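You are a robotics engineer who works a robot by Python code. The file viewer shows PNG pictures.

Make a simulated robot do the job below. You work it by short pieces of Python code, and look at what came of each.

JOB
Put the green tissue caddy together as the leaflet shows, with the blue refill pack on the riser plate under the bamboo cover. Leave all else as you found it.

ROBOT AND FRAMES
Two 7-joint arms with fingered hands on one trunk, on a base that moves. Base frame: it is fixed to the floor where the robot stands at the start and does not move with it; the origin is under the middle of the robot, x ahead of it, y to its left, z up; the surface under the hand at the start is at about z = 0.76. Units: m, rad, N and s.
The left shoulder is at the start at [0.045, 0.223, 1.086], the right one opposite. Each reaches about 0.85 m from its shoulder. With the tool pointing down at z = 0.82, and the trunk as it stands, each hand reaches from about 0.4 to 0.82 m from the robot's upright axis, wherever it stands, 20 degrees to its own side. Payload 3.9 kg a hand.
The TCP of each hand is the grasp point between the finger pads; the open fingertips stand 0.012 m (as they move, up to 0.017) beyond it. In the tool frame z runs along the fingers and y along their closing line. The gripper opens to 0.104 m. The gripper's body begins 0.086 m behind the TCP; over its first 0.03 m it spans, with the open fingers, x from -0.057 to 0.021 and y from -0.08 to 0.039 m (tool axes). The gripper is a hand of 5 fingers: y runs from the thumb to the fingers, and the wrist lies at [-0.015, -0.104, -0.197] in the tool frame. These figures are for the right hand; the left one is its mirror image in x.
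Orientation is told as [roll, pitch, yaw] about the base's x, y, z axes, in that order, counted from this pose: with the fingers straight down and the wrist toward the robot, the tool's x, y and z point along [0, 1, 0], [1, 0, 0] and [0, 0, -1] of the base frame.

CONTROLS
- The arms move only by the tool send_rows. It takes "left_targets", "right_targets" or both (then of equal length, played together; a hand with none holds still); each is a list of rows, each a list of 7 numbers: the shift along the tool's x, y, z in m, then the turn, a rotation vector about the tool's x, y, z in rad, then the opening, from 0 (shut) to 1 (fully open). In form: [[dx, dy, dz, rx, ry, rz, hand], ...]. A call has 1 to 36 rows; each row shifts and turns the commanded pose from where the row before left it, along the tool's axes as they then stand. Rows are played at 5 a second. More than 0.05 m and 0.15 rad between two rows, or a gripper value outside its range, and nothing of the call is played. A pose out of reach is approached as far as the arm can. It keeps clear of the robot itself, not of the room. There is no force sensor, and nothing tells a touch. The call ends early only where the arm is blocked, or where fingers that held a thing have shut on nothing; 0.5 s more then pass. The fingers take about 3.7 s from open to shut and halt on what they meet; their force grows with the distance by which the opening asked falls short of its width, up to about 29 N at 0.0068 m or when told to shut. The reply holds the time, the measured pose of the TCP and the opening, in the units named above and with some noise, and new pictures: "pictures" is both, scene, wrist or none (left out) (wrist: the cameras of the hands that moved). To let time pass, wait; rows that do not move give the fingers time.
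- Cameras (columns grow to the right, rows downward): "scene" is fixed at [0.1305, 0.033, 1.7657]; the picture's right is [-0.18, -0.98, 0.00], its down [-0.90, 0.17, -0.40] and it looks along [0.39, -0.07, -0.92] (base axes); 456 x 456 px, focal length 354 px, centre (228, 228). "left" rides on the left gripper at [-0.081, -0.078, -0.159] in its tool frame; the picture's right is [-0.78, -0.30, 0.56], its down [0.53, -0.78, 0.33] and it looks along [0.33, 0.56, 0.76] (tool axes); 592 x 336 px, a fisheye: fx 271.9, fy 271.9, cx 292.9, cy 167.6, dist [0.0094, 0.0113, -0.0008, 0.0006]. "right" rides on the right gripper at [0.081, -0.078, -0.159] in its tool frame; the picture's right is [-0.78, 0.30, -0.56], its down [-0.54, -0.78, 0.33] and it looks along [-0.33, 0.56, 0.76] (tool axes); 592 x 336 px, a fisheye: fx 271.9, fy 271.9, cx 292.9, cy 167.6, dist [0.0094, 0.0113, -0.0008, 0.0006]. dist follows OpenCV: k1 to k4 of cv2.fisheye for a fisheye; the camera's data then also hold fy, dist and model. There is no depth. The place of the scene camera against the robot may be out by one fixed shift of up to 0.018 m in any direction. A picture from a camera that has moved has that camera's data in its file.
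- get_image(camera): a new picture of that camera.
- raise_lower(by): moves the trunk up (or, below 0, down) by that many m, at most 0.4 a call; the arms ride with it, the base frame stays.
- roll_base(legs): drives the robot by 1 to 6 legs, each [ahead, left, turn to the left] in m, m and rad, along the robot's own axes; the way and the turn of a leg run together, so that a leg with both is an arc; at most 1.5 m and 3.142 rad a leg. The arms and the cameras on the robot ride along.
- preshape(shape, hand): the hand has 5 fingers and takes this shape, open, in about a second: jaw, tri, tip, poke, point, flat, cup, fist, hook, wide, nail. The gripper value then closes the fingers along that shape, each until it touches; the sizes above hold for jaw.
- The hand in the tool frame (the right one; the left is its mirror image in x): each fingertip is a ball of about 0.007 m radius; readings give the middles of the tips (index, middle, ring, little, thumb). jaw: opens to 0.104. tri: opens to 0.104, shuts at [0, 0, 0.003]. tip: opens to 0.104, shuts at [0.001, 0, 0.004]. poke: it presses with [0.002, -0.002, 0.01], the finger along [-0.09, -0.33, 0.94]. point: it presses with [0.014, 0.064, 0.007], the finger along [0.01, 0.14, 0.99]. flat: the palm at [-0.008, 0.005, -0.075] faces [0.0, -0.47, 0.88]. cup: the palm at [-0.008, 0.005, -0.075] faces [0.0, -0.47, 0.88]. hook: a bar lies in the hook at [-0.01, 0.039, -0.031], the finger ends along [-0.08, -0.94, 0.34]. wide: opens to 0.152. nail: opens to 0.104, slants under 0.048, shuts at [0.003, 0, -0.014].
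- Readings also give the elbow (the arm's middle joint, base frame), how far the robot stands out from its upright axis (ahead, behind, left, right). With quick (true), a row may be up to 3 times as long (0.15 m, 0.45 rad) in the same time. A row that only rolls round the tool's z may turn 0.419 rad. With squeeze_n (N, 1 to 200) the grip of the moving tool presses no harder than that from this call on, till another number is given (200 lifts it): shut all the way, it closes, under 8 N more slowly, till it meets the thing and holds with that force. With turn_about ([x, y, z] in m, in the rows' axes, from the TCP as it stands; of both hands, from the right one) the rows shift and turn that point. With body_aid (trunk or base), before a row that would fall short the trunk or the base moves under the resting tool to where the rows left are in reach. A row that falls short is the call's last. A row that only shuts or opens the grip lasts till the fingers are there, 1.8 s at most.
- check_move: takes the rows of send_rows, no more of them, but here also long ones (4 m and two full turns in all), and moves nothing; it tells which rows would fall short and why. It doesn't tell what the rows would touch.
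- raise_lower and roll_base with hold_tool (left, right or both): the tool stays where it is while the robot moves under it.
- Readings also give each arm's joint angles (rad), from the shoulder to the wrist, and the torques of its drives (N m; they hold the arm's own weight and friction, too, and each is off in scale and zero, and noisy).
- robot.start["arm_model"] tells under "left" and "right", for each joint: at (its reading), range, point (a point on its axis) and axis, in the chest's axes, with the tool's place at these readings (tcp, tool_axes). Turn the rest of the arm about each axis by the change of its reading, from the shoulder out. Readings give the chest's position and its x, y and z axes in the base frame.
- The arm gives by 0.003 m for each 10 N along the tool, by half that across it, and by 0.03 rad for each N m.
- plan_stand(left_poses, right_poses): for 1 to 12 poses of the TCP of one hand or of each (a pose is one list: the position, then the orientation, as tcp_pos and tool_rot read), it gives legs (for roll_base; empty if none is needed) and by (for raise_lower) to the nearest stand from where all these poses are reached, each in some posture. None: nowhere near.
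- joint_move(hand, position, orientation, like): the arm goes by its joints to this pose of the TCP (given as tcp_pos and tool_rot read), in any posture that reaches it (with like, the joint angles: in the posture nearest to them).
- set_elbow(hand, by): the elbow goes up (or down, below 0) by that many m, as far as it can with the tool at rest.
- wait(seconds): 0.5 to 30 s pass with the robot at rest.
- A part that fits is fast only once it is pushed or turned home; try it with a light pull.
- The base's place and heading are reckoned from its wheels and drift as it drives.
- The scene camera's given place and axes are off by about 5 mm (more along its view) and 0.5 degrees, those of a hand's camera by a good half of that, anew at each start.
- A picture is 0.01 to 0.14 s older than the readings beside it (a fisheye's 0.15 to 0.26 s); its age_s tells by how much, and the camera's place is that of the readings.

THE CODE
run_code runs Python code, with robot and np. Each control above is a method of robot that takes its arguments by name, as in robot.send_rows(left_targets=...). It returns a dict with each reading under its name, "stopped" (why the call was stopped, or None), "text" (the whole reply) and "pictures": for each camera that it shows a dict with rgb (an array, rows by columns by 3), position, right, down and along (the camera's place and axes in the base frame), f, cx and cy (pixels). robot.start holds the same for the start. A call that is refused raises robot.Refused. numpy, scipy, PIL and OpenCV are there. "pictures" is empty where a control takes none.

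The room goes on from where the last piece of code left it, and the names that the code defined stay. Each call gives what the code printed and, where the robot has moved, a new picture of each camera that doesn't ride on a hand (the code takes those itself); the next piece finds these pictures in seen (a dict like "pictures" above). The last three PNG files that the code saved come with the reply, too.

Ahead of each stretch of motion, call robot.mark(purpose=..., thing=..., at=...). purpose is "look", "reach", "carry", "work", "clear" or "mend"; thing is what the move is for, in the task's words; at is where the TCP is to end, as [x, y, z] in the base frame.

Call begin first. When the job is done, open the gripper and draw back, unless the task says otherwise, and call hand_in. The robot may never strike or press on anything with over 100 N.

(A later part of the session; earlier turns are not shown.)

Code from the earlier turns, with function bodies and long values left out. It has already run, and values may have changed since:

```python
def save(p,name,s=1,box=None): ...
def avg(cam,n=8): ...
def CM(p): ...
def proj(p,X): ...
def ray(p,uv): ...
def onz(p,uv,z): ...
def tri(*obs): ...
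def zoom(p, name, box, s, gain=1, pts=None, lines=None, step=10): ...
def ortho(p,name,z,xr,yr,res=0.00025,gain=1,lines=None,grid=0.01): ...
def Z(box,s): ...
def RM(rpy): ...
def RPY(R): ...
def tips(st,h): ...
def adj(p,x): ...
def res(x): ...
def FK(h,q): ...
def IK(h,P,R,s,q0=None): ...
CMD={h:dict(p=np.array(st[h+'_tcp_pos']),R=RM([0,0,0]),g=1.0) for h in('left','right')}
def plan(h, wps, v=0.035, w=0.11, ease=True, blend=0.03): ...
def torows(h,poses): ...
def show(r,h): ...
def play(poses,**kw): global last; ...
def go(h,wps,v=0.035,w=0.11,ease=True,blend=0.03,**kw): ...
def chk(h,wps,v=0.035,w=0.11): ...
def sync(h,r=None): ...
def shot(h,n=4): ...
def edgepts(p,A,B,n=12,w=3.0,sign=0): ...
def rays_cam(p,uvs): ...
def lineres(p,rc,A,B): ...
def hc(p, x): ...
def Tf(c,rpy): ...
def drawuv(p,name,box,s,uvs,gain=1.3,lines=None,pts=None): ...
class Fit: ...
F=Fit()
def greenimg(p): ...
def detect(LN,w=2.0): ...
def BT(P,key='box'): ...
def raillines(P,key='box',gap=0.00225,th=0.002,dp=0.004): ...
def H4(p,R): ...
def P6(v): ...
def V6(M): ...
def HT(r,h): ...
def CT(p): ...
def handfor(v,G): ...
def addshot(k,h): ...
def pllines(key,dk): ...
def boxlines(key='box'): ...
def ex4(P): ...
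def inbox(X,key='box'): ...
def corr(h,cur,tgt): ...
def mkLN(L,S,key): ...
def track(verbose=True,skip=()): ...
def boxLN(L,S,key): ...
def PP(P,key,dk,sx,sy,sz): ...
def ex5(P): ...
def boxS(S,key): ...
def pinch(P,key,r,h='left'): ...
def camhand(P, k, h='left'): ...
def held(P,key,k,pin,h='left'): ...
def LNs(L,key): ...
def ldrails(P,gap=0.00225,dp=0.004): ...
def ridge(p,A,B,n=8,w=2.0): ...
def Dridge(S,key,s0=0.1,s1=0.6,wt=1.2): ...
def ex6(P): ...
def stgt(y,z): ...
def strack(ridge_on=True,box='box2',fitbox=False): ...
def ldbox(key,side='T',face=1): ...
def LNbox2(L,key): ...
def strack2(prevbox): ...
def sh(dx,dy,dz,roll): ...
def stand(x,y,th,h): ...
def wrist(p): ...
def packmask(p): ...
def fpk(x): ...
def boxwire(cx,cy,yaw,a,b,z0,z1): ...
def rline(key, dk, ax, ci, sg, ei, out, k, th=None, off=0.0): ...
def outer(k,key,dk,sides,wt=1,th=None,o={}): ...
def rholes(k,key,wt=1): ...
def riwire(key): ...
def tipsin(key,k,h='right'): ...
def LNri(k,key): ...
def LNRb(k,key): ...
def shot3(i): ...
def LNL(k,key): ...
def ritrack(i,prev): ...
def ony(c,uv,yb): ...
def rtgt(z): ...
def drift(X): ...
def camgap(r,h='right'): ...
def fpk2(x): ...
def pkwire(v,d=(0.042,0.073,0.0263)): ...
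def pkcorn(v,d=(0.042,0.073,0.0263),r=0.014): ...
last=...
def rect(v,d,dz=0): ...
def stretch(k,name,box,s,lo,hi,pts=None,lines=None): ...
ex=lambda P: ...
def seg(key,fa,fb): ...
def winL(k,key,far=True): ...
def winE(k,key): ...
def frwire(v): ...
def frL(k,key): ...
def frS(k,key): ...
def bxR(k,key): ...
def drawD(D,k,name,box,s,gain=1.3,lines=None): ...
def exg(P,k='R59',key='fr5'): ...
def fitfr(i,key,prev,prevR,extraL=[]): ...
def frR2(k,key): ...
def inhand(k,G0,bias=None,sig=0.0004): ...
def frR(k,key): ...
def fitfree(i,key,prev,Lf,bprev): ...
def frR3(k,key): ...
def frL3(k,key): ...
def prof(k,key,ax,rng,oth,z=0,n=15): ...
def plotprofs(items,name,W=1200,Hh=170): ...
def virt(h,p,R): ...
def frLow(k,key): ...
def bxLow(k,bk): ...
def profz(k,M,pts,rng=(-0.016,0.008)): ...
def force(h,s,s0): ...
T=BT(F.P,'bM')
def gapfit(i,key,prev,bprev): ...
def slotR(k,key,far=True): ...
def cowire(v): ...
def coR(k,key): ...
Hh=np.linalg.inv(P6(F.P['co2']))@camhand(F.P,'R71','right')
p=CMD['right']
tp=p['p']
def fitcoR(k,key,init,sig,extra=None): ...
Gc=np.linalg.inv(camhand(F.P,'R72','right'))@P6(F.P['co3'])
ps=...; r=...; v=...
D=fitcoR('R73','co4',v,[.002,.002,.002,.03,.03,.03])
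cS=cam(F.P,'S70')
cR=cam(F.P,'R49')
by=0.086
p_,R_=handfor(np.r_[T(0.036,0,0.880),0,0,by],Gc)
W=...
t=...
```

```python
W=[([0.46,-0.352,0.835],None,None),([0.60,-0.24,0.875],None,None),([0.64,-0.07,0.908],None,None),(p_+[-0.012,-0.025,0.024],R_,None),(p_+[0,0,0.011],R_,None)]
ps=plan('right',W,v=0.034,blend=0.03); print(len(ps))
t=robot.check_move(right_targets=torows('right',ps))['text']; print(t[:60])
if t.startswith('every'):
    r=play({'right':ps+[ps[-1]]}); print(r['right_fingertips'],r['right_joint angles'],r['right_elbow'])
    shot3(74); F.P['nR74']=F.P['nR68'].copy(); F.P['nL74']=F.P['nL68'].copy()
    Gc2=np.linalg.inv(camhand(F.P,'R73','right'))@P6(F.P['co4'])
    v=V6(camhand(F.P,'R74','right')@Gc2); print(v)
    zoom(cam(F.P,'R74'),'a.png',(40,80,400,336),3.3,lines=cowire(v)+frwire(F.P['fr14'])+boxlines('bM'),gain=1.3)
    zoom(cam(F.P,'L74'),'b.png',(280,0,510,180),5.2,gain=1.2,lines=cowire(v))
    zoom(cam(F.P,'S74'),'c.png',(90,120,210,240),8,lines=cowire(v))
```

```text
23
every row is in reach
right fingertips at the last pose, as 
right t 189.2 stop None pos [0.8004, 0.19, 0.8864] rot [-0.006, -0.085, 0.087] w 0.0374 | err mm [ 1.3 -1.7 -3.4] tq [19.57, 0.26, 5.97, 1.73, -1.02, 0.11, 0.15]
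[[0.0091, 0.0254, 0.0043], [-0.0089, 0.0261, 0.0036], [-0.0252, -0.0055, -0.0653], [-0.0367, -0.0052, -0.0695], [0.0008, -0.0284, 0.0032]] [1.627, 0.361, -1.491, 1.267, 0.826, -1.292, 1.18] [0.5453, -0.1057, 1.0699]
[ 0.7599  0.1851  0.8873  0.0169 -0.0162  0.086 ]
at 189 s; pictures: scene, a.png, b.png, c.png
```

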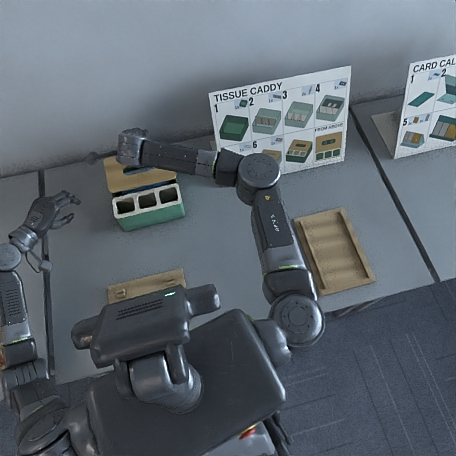

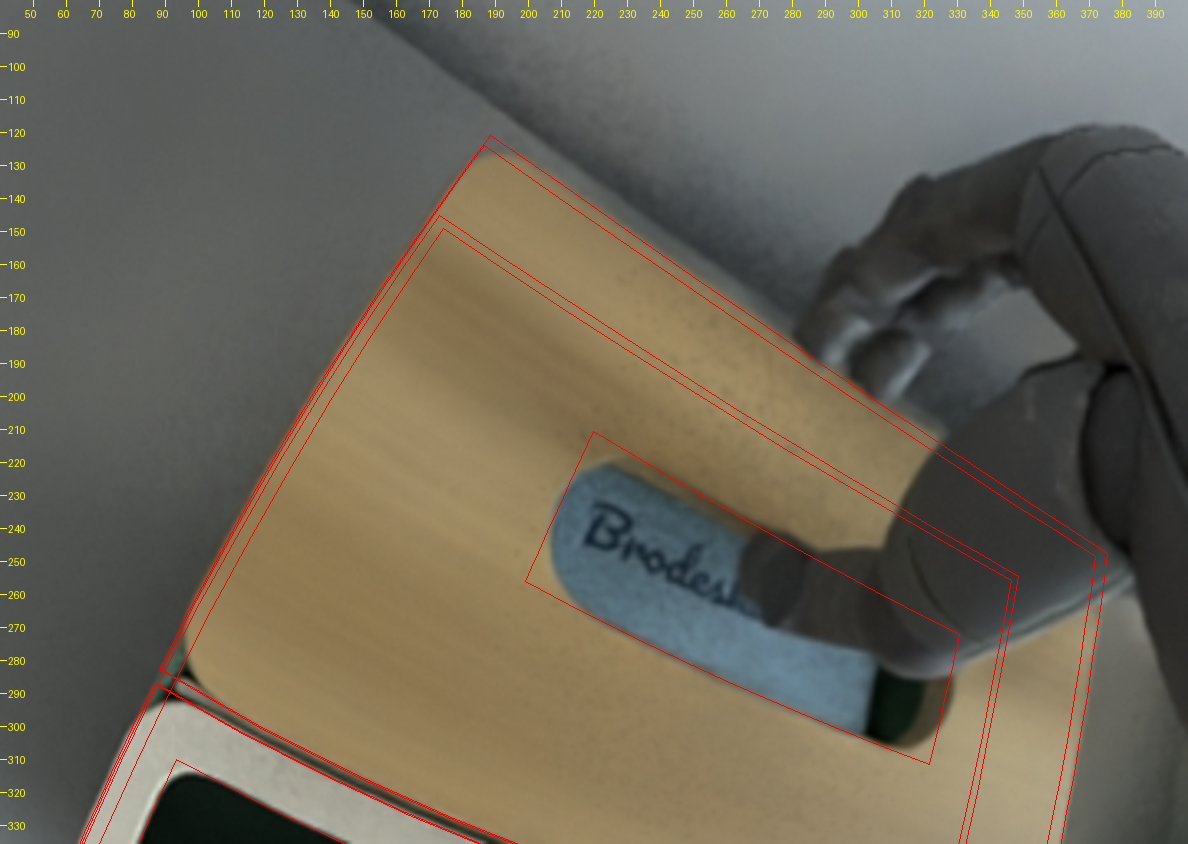

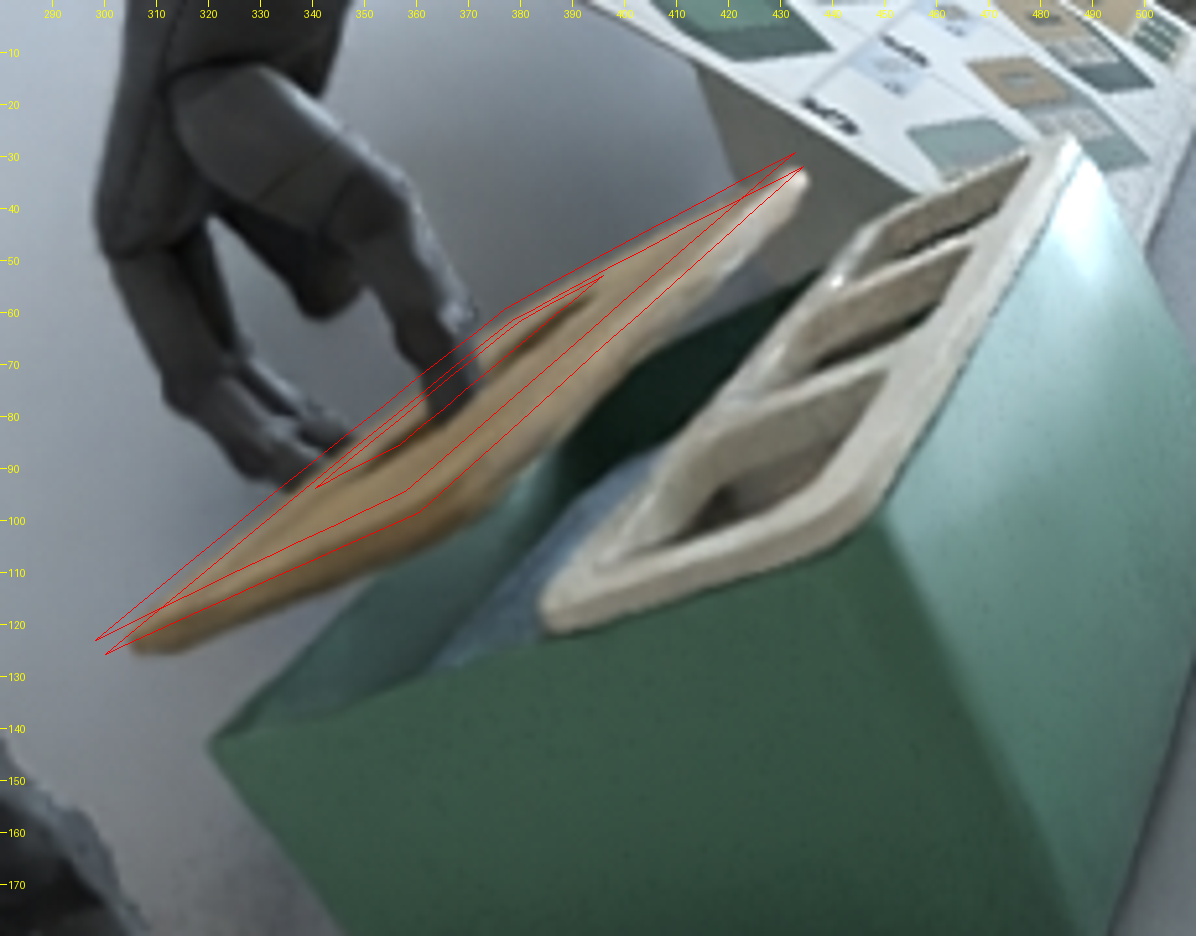

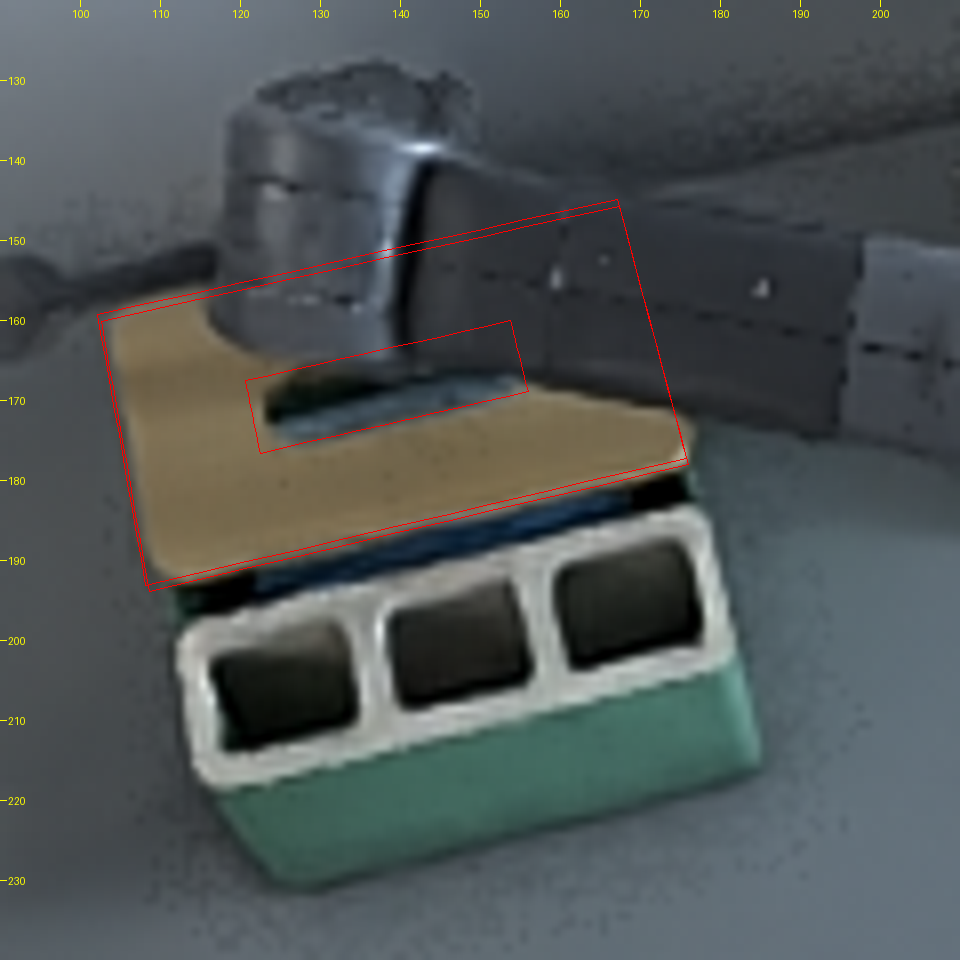

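```python
F.add('pl',np.array([0.0032,0.0083]),[.0005,.0005])
def coLow(k,key,plug=True):
    S=lambda a,b,wt=1,n=6,**o:(k,seg(key,a,b),0,1,wt,dict(n=n,**o))
    L=[S(lambda P:[-.045,P['cd'][1],0],lambda P:[.045,P['cd'][1],0],w=.7,n=8),
       S(lambda P:[P['cd'][0],.035,0],lambda P:[P['cd'][0],.085,0]),
       S(lambda P:[-.045,-P['cd'][1],0],lambda P:[.045,-P['cd'][1],0],n=8)]
    if plug: L+=[S(lambda P:[-.04,P['cd'][1]-P['pl'][0],-P['pl'][1]],lambda P:[.04,P['cd'][1]-P['pl'][0],-P['pl'][1]],n=8),
       S(lambda P:[-P['cd'][0]+P['pl'][0],-.08,-P['pl'][1]],lambda P:[-P['cd'][0]+P['pl'][0],.08,-P['pl'][1]],n=10)]
    return L
def frRef(k,key='fr14'): return outer(k,key,'fd',[('+x',.72,.92)],o={'n':6,'w':.8})+outer(k,key,'fd',[('+y',.58,.84)],o={'n':6})+[(k,seg(key,lambda P:[P['fw'][0],.066,0],lambda P:[P['fw'][0],.08,0]),0,1,1,{'n':3}),(k,seg(key,lambda P:[.008,P['fw'][1],0],lambda P:[.016,P['fw'][1],0]),0,1,1,{'n':3})]
gpc=np.array([0.037,0,-0.004,1])
def fitco(i,key,init,plug=True,w0=3):
    Rk,Lk,Sk='R%d'%i,'L%d'%i,'S%d'%i
    F.sig['n'+Lk]=np.array([.002]*3+[.004]*3); F.sig['n'+Rk]=np.array([.002]*3+[.003]*3)
    F.add(key,np.array(init,float),[.004,.004,.004,.03,.03,.02])
    L=frLow(Lk,'fr14')+bxLow(Lk,'bM')[2:4]+frRef(Rk)+coLow(Lk,key,plug)+outer(Rk,key,'cd',[('+x',.6,.9),('-x',.68,.9),('+y',.12,.88),('-y',.45,.66)])+outer(Rk,key,'cd',[('+x',.33,.39)],o={'n':3})+slotR(Rk,key)
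    e=lambda P:(np.linalg.inv(camhand(P,Rk,'right'))@P6(P[key])@gpc-Gc@gpc)[:3]/0.001
    for w in (w0,2,1.5):
        D=detect(L,w); F.solve(mkres(D,extra=e),[key,'n'+Rk,'n'+Lk]+(['pl'] if i==74 else []))
    report(D); print(F.P[key],F.P['n'+Rk],F.P['n'+Lk],F.P['pl']); print('inbox',inbox(F.P[key][:3],'bM'),'in frame',V6(np.linalg.inv(P6(F.P['fr14']))@P6(F.P[key])))
    drawD(D,Rk,'a.png',(40,80,400,336),3.3,lines=cowire(F.P[key])+frwire(F.P['fr14']))
    drawD(D,Lk,'b.png',(280,0,510,180),5.2,gain=1.2,lines=cowire(F.P[key])+frwire(F.P['fr14'])+boxlines('bM'))
    return D
F.sig['nL74']=np.array([.002]*3+[.004]*3)
for w in (3,2,1.5):
    D=detect(frLow('L74','fr14')+bxLow('L74','bM')[2:4],w); F.solve(mkres(D),['nL74'])
report(D)
D=fitco(74,'co5',v+[0,0,-0.004,0,-0.01,0])
```

```text
0:L74 n6 0.02/0.15; 1:L74 n6 -0.20/0.19; 2:L74 n6 -0.16/0.16; 3:L74 n6 -0.15/0.13; 4:L74 n6 0.18/0.12; 5:L74 n6 -0.07/0.10; 6:L74 n6 -0.03/0.12; 7:L74 n6 0.23/0.47; 8:L74 n6 -0.07/0.13; 9:L74 n6 -0.02/0.10; 10:L74 n4 0.38/0.20; 11:L74 n5 0.11/0.67; 
0:L74 n6 0.05/0.12; 1:L74 n6 -0.19/0.17; 2:L74 n6 -0.13/0.10; 3:L74 n6 -0.16/0.12; 4:L74 n6 0.18/0.11; 5:L74 n6 -0.08/0.06; 6:L74 n6 -0.05/0.13; 7:L74 n6 0.38/0.45; 8:L74 n6 -0.08/0.13; 9:L74 n6 -0.08/0.10; 10:L74 n4 0.51/0.19; 11:L74 n4 0.27/0.76; 12:R74 n6 -0.09/0.10; 13:R74 n6 0.05/0.04; 14:R74 n3 0.16/0.09; 15:R74 n2 -0.28/0.04; 16:L74 n7 0.24/0.34; 17:L74 n5 -0.28/0.19; 18:L74 n8 -0.15/0.42; 19:L74 n8 -0.26/0.31; 20:L74 n10 0.10/0.61; 21:R74 n10 0.27/0.22; 22:R74 n8 -0.12/0.30; 23:R74 n10 0.10/0.24; 24:R74 n10 -0.11/0.22; 25:R74 n2 0.65/0.05; 26:R74 n8 -0.30/0.32; 27:R74 n3 -0.16/0.29; 28:R74 n4 0.11/0.44; 
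[ 0.7594  0.1854  0.8836  0.013  -0.0344  0.0894] [-0.0012  0.0014  0.0033 -0.001  -0.0005 -0.0016] [ 0.0001 -0.     -0.0006 -0.0001  0.0007  0.0002] [0.0031 0.0085]
inbox [ 0.0357 -0.001   0.8836] in frame [ 0.0961 -0.0018  0.0253  0.0146 -0.0363  0.0013]
at 189 s; pictures: a.png, b.png
```

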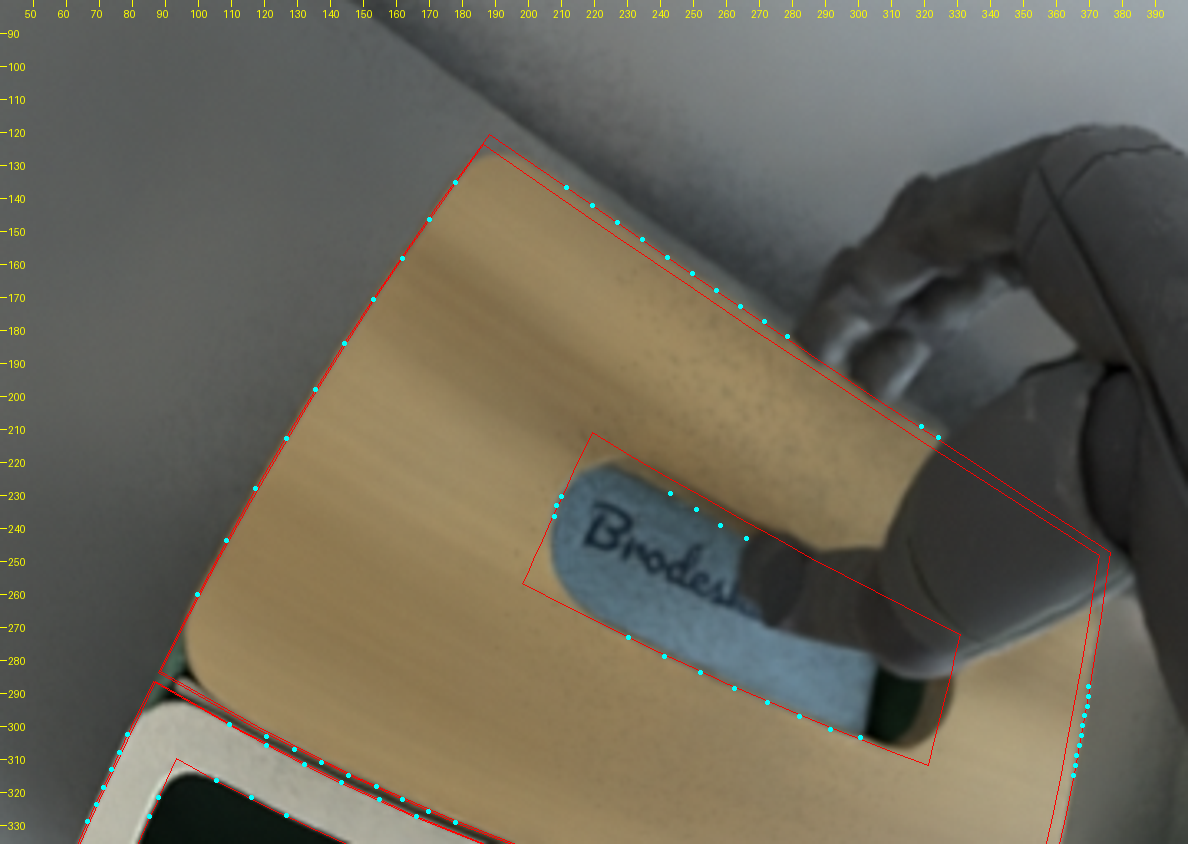

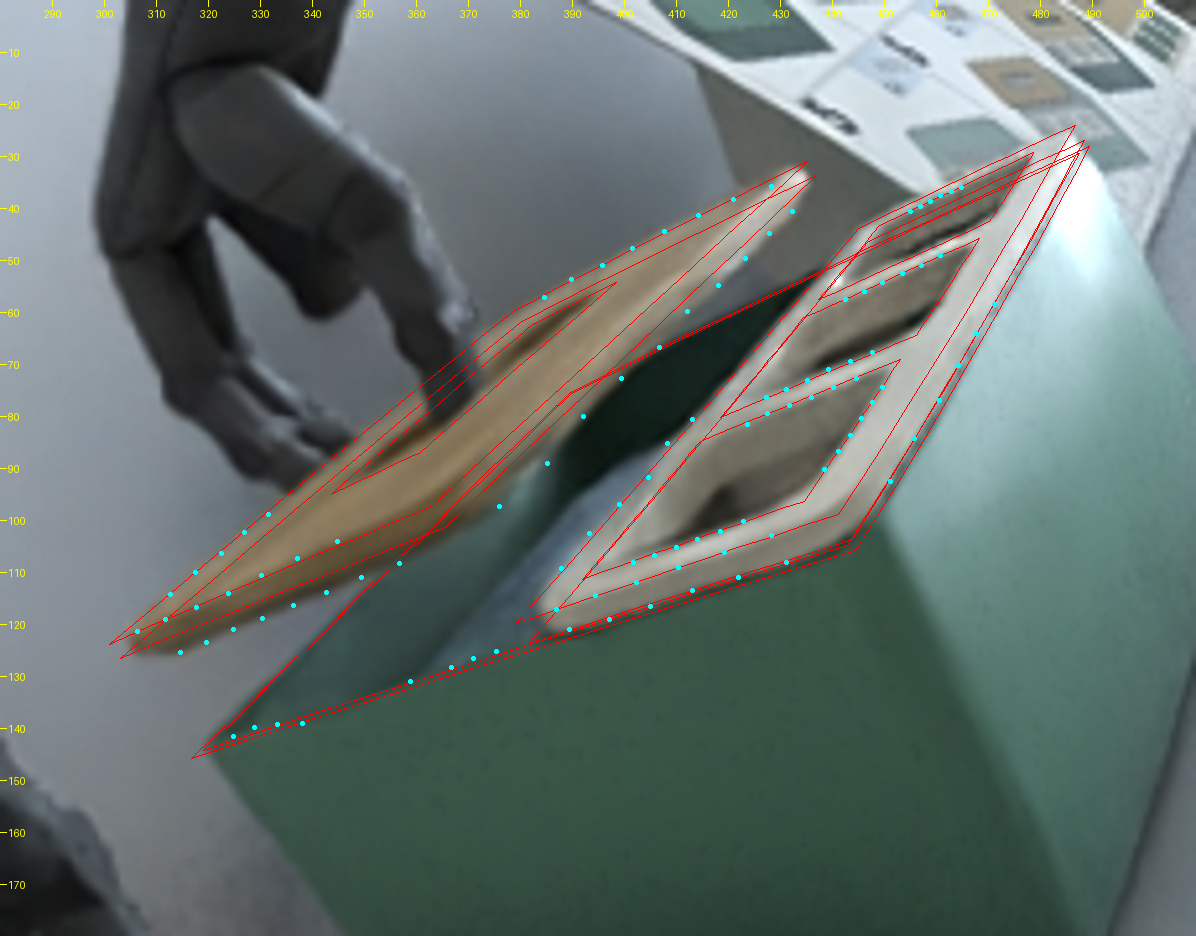

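```python
def tgt(z): return np.r_[T(0.0351,0.0003,z),0,0,0.087]
p_,R_=corr('right',F.P['co5'],tgt(0.8642)); print(p_,RPY(R_),CMD['right']['p'])
ps=plan('right',[(p_,R_,None)],v=0.006)
r=play({'right':ps+[ps[-1]]}); print(r['right_fingertips'])
def nextco(i,key,prev,**kw):
    shot3(i); pr=i-1
    F.P['nR%d'%i]=F.P['nR%d'%pr].copy(); F.P['nL%d'%i]=F.P['nL%d'%pr].copy()
    Gp=np.linalg.inv(camhand(F.P,'R%d'%pr,'right'))@P6(F.P[prev])
    return fitco(i,key,V6(camhand(F.P,'R%d'%i,'right')@Gp),**kw)
D=nextco(75,'co6','co5',plug=False)
zoom(cam(F.P,'L75'),'c.png',(290,10,500,170),5.6,gain=1.3)
```

```text
[0.7986 0.1929 0.869 ] [-0.0155 -0.0544  0.0856] [0.7991 0.1917 0.8898]
right t 190.6 stop None pos [0.7989, 0.1915, 0.8658] rot [-0.021, -0.051, 0.08] w 0.0378 | err mm [ 0.3 -1.4 -3.2] tq [19.64, 0.4, 5.78, 1.53, -1.23, 0.22, 0.19]
[[0.0079, 0.0264, 0.0043], [-0.0089, 0.0261, 0.0036], [-0.0262, -0.005, -0.0655], [-0.0367, -0.0052, -0.0695], [0.0008, -0.0284, 0.0032]]
0:L75 n6 0.15/0.26; 1:L75 n6 -0.21/0.13; 2:L75 n6 -0.08/0.11; 3:L75 n6 -0.07/0.05; 4:L75 n6 0.16/0.19; 5:L75 n6 -0.04/0.07; 6:L75 n6 -0.07/0.08; 7:L75 n6 0.13/0.14; 8:L75 n6 -0.00/0.13; 9:L75 n6 -0.05/0.13; 10:L75 n5 0.31/0.22; 11:L75 n5 -0.05/0.35; 12:R75 n6 -0.14/0.05; 13:R75 n5 0.05/0.04; 14:R75 n2 0.46/0.05; 15:R75 n1 -0.74/0.00; 16:L75 n8 -0.16/0.31; 17:L75 n6 -0.08/0.69; 18:L75 n3 0.07/0.97; 19:R75 n10 0.14/0.09; 20:R75 n8 -0.47/0.07; 21:R75 n10 0.25/0.65; 22:R75 n10 -0.02/0.11; 23:R75 n2 0.08/0.24; 24:R75 n8 0.25/0.29; 25:R75 n3 -0.63/0.39; 26:R75 n4 0.24/0.38; 
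[ 0.7573  0.1873  0.8655 -0.0072 -0.0028  0.0877] [-0.0005  0.0015  0.0024 -0.0001  0.     -0.0006] [ 0.0005 -0.0005 -0.0001  0.0002  0.0009 -0.0004] [0.0031 0.0085]
inbox [0.0338 0.0011 0.8655] in frame [ 0.0942  0.0003  0.0071 -0.0056 -0.0048 -0.0003]
at 191 s; pictures: scene, a.png, b.png, c.png
```

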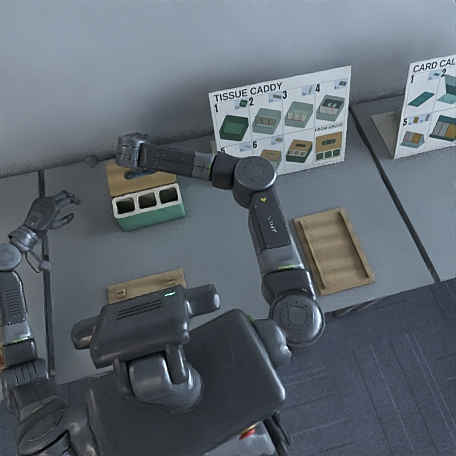

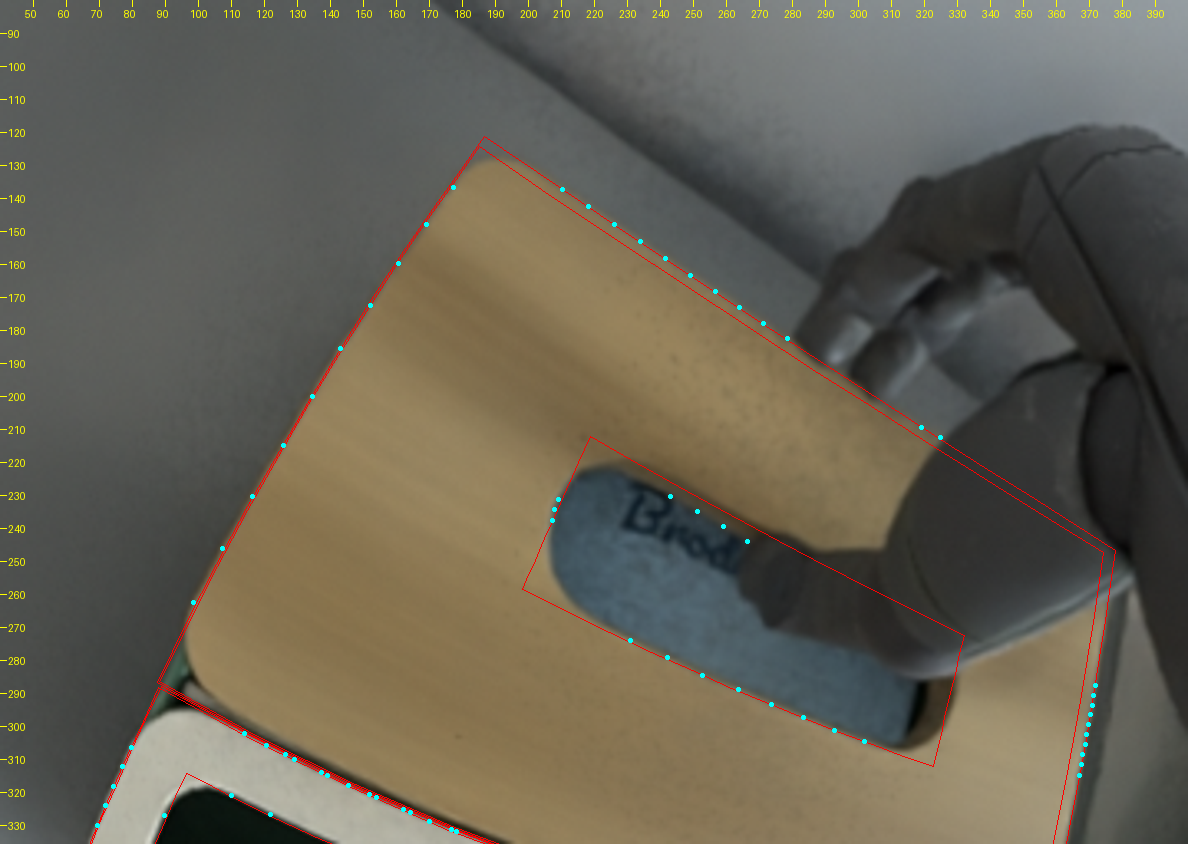

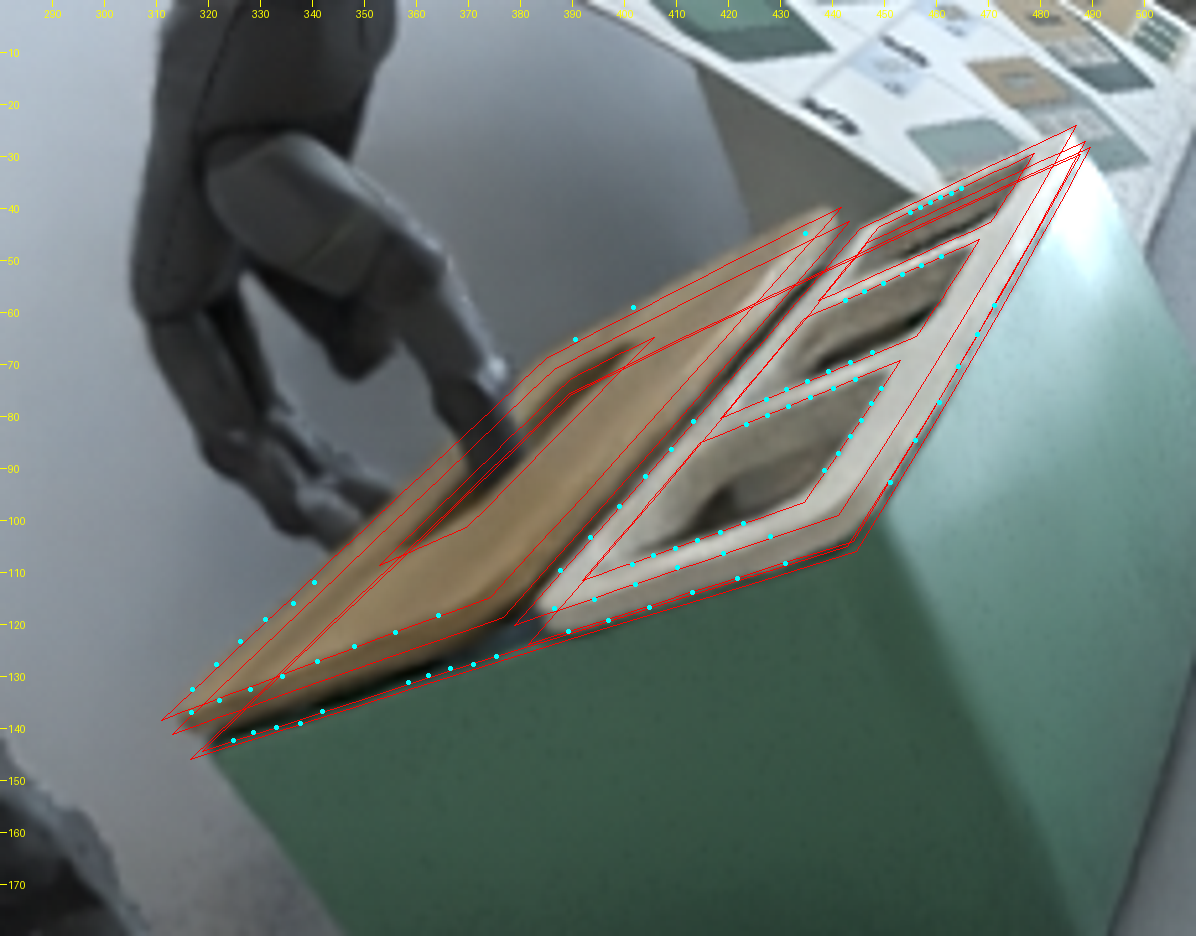

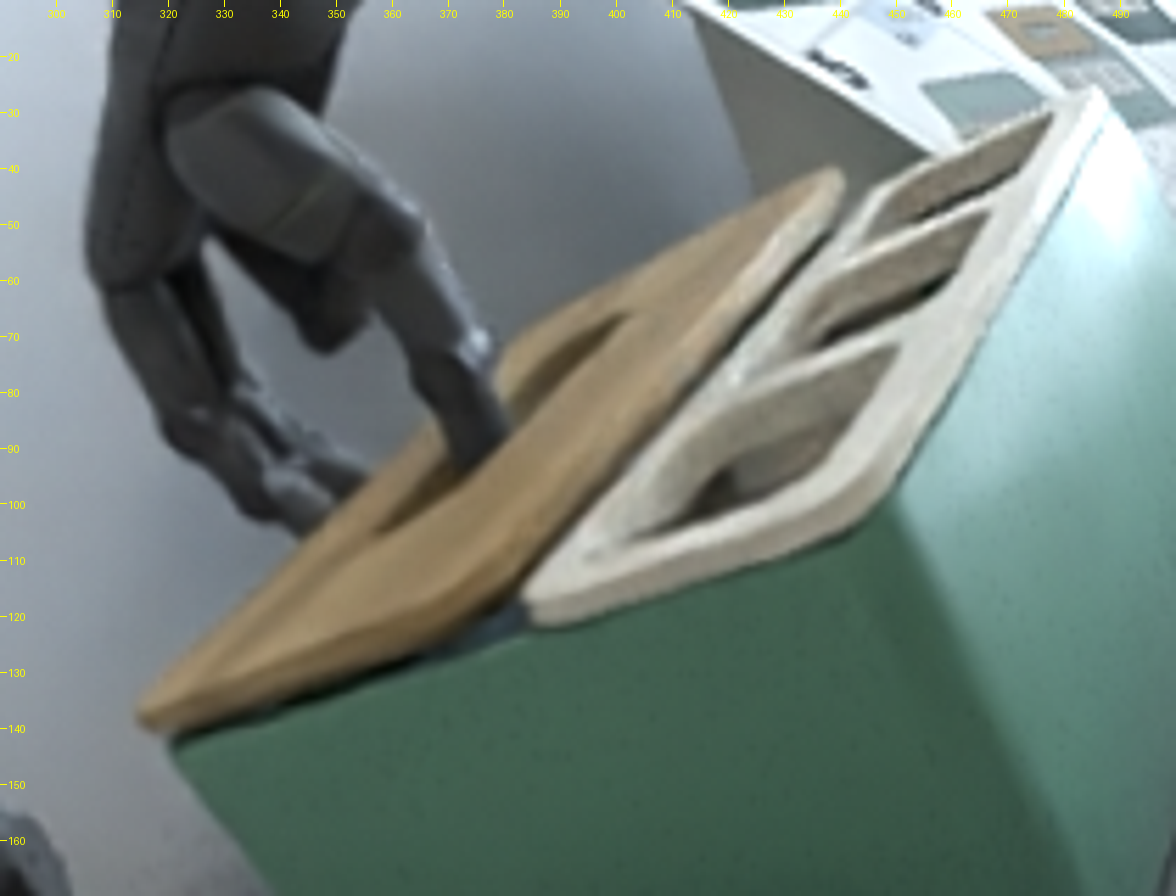

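```python
def fitco(i,key,init,plug=True,w0=3):
    Rk,Lk,Sk='R%d'%i,'L%d'%i,'S%d'%i
    F.sig['n'+Lk]=np.array([.002]*3+[.004]*3); F.sig['n'+Rk]=np.array([.002]*3+[.003]*3)
    F.add(key,np.array(init,float),[.004,.004,.004,.03,.03,.02])
    L=frLow(Lk,'fr14')+frRef(Rk)+coLow(Lk,key,True)[:3+plug]+outer(Rk,key,'cd',[('+x',.6,.9),('+y',.12,.88),('-y',.45,.66)])+outer(Rk,key,'cd',[('+x',.33,.39)],o={'n':3})+slotR(Rk,key)
    Lf=outer(Rk,key,'cd',[('-x',.68,.86)],o={'s':SG,'w':1.2})
    e=lambda P:(np.linalg.inv(camhand(P,Rk,'right'))@P6(P[key])@gpc-Gc@gpc)[:3]/GS
    for j,w in enumerate((w0,2.5,2,1.5)):
        D=detect(L+(Lf if j>1 else []),w); F.solve(mkres(D,extra=e),[key,'n'+Rk,'n'+Lk])
        if j==1: print('without front edge',inbox(F.P[key][:3],'bM'),F.P[key][3:])
    report(D); print(F.P[key],F.P['n'+Rk],F.P['n'+Lk]); print('inbox',inbox(F.P[key][:3],'bM'),'in frame',V6(np.linalg.inv(P6(F.P['fr14']))@P6(F.P[key])))
    drawD(D,Rk,'a.png',(40,80,400,336),3.3,lines=cowire(F.P[key])+frwire(F.P['fr14']))
    drawD(D,Lk,'b.png',(280,0,510,180),5.2,gain=1.2,lines=cowire(F.P[key])+frwire(F.P['fr14'])+boxlines('bM'))
    return D
c=cam(F.P,'R75'); Mx=P6(F.P['co6']); a=proj(c,(Mx@[-.059,.05,0,1])[:3]); d=proj(c,(Mx@[-.059,.051,0,1])[:3])-a; nn=np.array([-d[1],d[0]]); SG=int(np.sign(nn@(proj(c,(Mx@[-.058,.05,0,1])[:3])-a))); GS=0.001
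D=fitco(75,'co6',F.P['co6']+[0.001,0,0.0005,-0.008,0,0],plug=1)
drawD(D,'R75','c.png',(60,255,210,336),8)
```

```text
without front edge [0.0345 0.001  0.8666] [-0.0179  0.0002  0.0762]
0:L75 n6 0.17/0.26; 1:L75 n6 -0.16/0.16; 2:L75 n6 -0.05/0.10; 3:L75 n6 -0.08/0.06; 4:L75 n6 0.17/0.18; 5:L75 n6 -0.04/0.07; 6:L75 n6 -0.09/0.07; 7:L75 n6 0.20/0.16; 8:L75 n6 -0.01/0.12; 9:L75 n6 -0.07/0.13; 10:R75 n6 -0.09/0.04; 11:R75 n5 0.05/0.06; 12:R75 n2 0.24/0.05; 13:R75 n1 -0.53/0.00; 14:L75 n8 -0.21/0.27; 15:L75 n5 -0.15/0.64; 16:L75 n8 0.05/0.31; 17:L75 n8 0.14/0.35; 18:R75 n10 0.17/0.16; 19:R75 n10 0.08/0.16; 20:R75 n10 -0.05/0.09; 21:R75 n2 0.48/0.20; 22:R75 n8 -0.28/0.15; 23:R75 n3 -0.20/0.30; 24:R75 n4 -0.09/0.30; 25:R75 n8 0.01/0.16; 
[ 0.7581  0.1873  0.8667 -0.0176  0.0005  0.0764] [ 0.0009  0.0005  0.001  -0.0004 -0.0002 -0.0013] [ 0.0006 -0.0003 -0.      0.0014  0.0001  0.0005]
inbox [0.0346 0.001  0.8667] in frame [ 0.0949  0.0002  0.0083 -0.0159 -0.0014 -0.0116]
at 191 s; pictures: a.png, b.png, c.png
```

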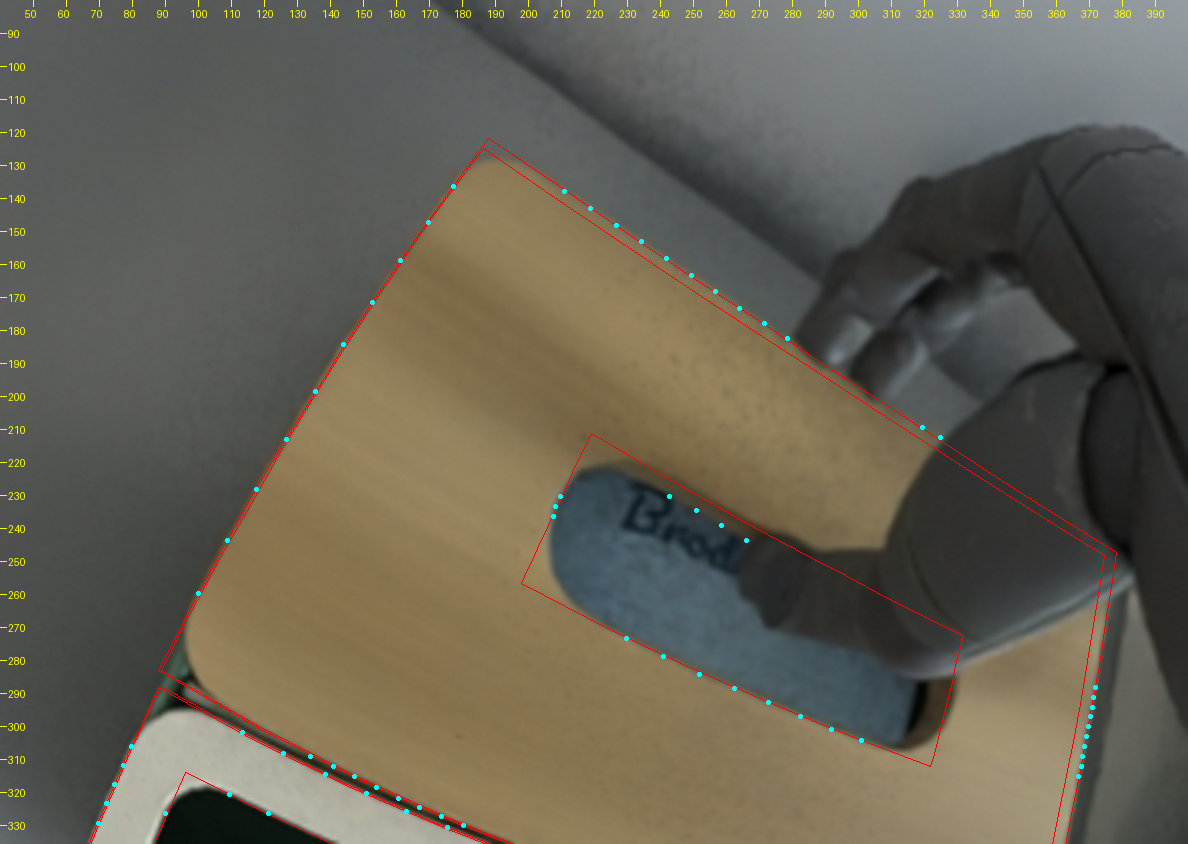

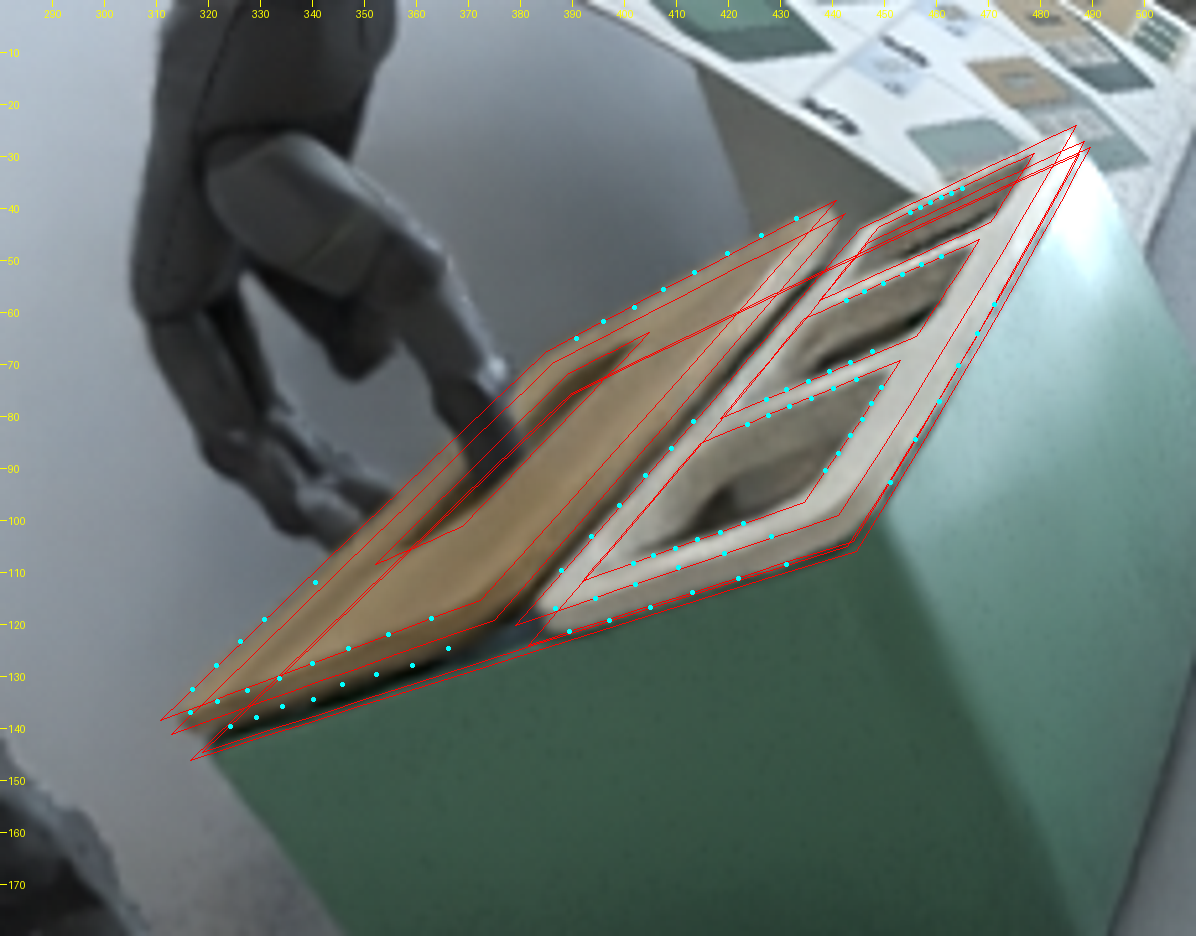

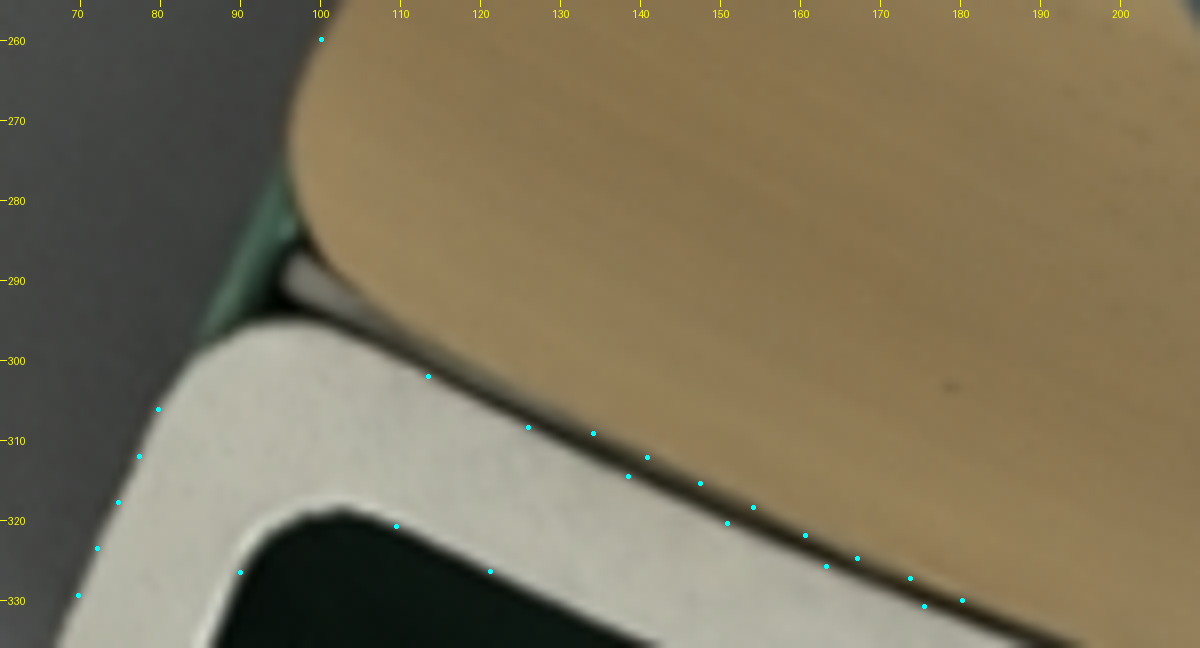

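```python
def tgt(z): return np.r_[T(0.0351,0.0006,z),-0.001,0,0.087]
p_,R_=corr('right',F.P['co6'],tgt(0.8618)); print(p_,RPY(R_),CMD['right']['p'])
ps=plan('right',[(p_,R_,None)],v=0.003,ease=False)
r=play({'right':ps+[ps[-1]]}); print(r['right_fingertips']); s0=r
D=nextco(76,'co7','co6',plug=0)
zoom(cam(F.P,'L76'),'c.png',(290,10,500,170),5.6,gain=1.3)
```

```text
[0.7991 0.193  0.8642] [ 0.001  -0.0551  0.0952] [0.7986 0.1929 0.869 ]
right t 191.3 stop None pos [0.7991, 0.1926, 0.8632] rot [-0.001, -0.052, 0.09] w 0.0379 | err mm [ 0.  -0.4 -1. ] tq [16.82, 0.53, 5.2, 1.99, -0.29, 0.06, 0.1]
[[0.0086, 0.0243, 0.0035], [-0.0094, 0.0257, 0.0034], [-0.0262, -0.005, -0.0655], [-0.0367, -0.0052, -0.0695], [0.0008, -0.0284, 0.0032]]
without front edge [0.0351 0.0003 0.8621] [ 0.0016 -0.0213  0.0806]
0:L76 n6 0.16/0.17; 1:L76 n6 -0.14/0.16; 2:L76 n6 0.03/0.09; 3:L76 n6 -0.07/0.03; 4:L76 n6 0.12/0.12; 5:L76 n6 -0.07/0.08; 6:L76 n6 -0.13/0.07; 7:L76 n6 0.27/0.24; 8:L76 n6 0.01/0.13; 9:L76 n6 -0.03/0.17; 10:R76 n6 -0.12/0.12; 11:R76 n5 0.03/0.05; 12:R76 n3 0.19/0.08; 13:R76 n1 -0.49/0.00; 14:L76 n8 -0.08/0.16; 15:L76 n6 -0.43/0.33; 16:L76 n8 0.24/0.14; 17:R76 n10 0.30/0.19; 18:R76 n10 0.00/0.17; 19:R76 n10 -0.18/0.20; 20:R76 n2 0.39/0.20; 21:R76 n8 -0.25/0.16; 22:R76 n3 0.26/0.17; 23:R76 n4 0.11/0.25; 24:R76 n9 -0.11/0.26; 
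[ 0.7585  0.1866  0.8621  0.0031 -0.0206  0.083 ] [-0.0002  0.0023  0.0026 -0.0016  0.0007 -0.0022] [ 0.0002 -0.0001 -0.0004  0.0014 -0.0011  0.002 ]
inbox [0.0349 0.0003 0.8621] in frame [ 0.0953 -0.0005  0.0038  0.0047 -0.0225 -0.0051]
at 191 s; pictures: scene, a.png, b.png, c.png
```

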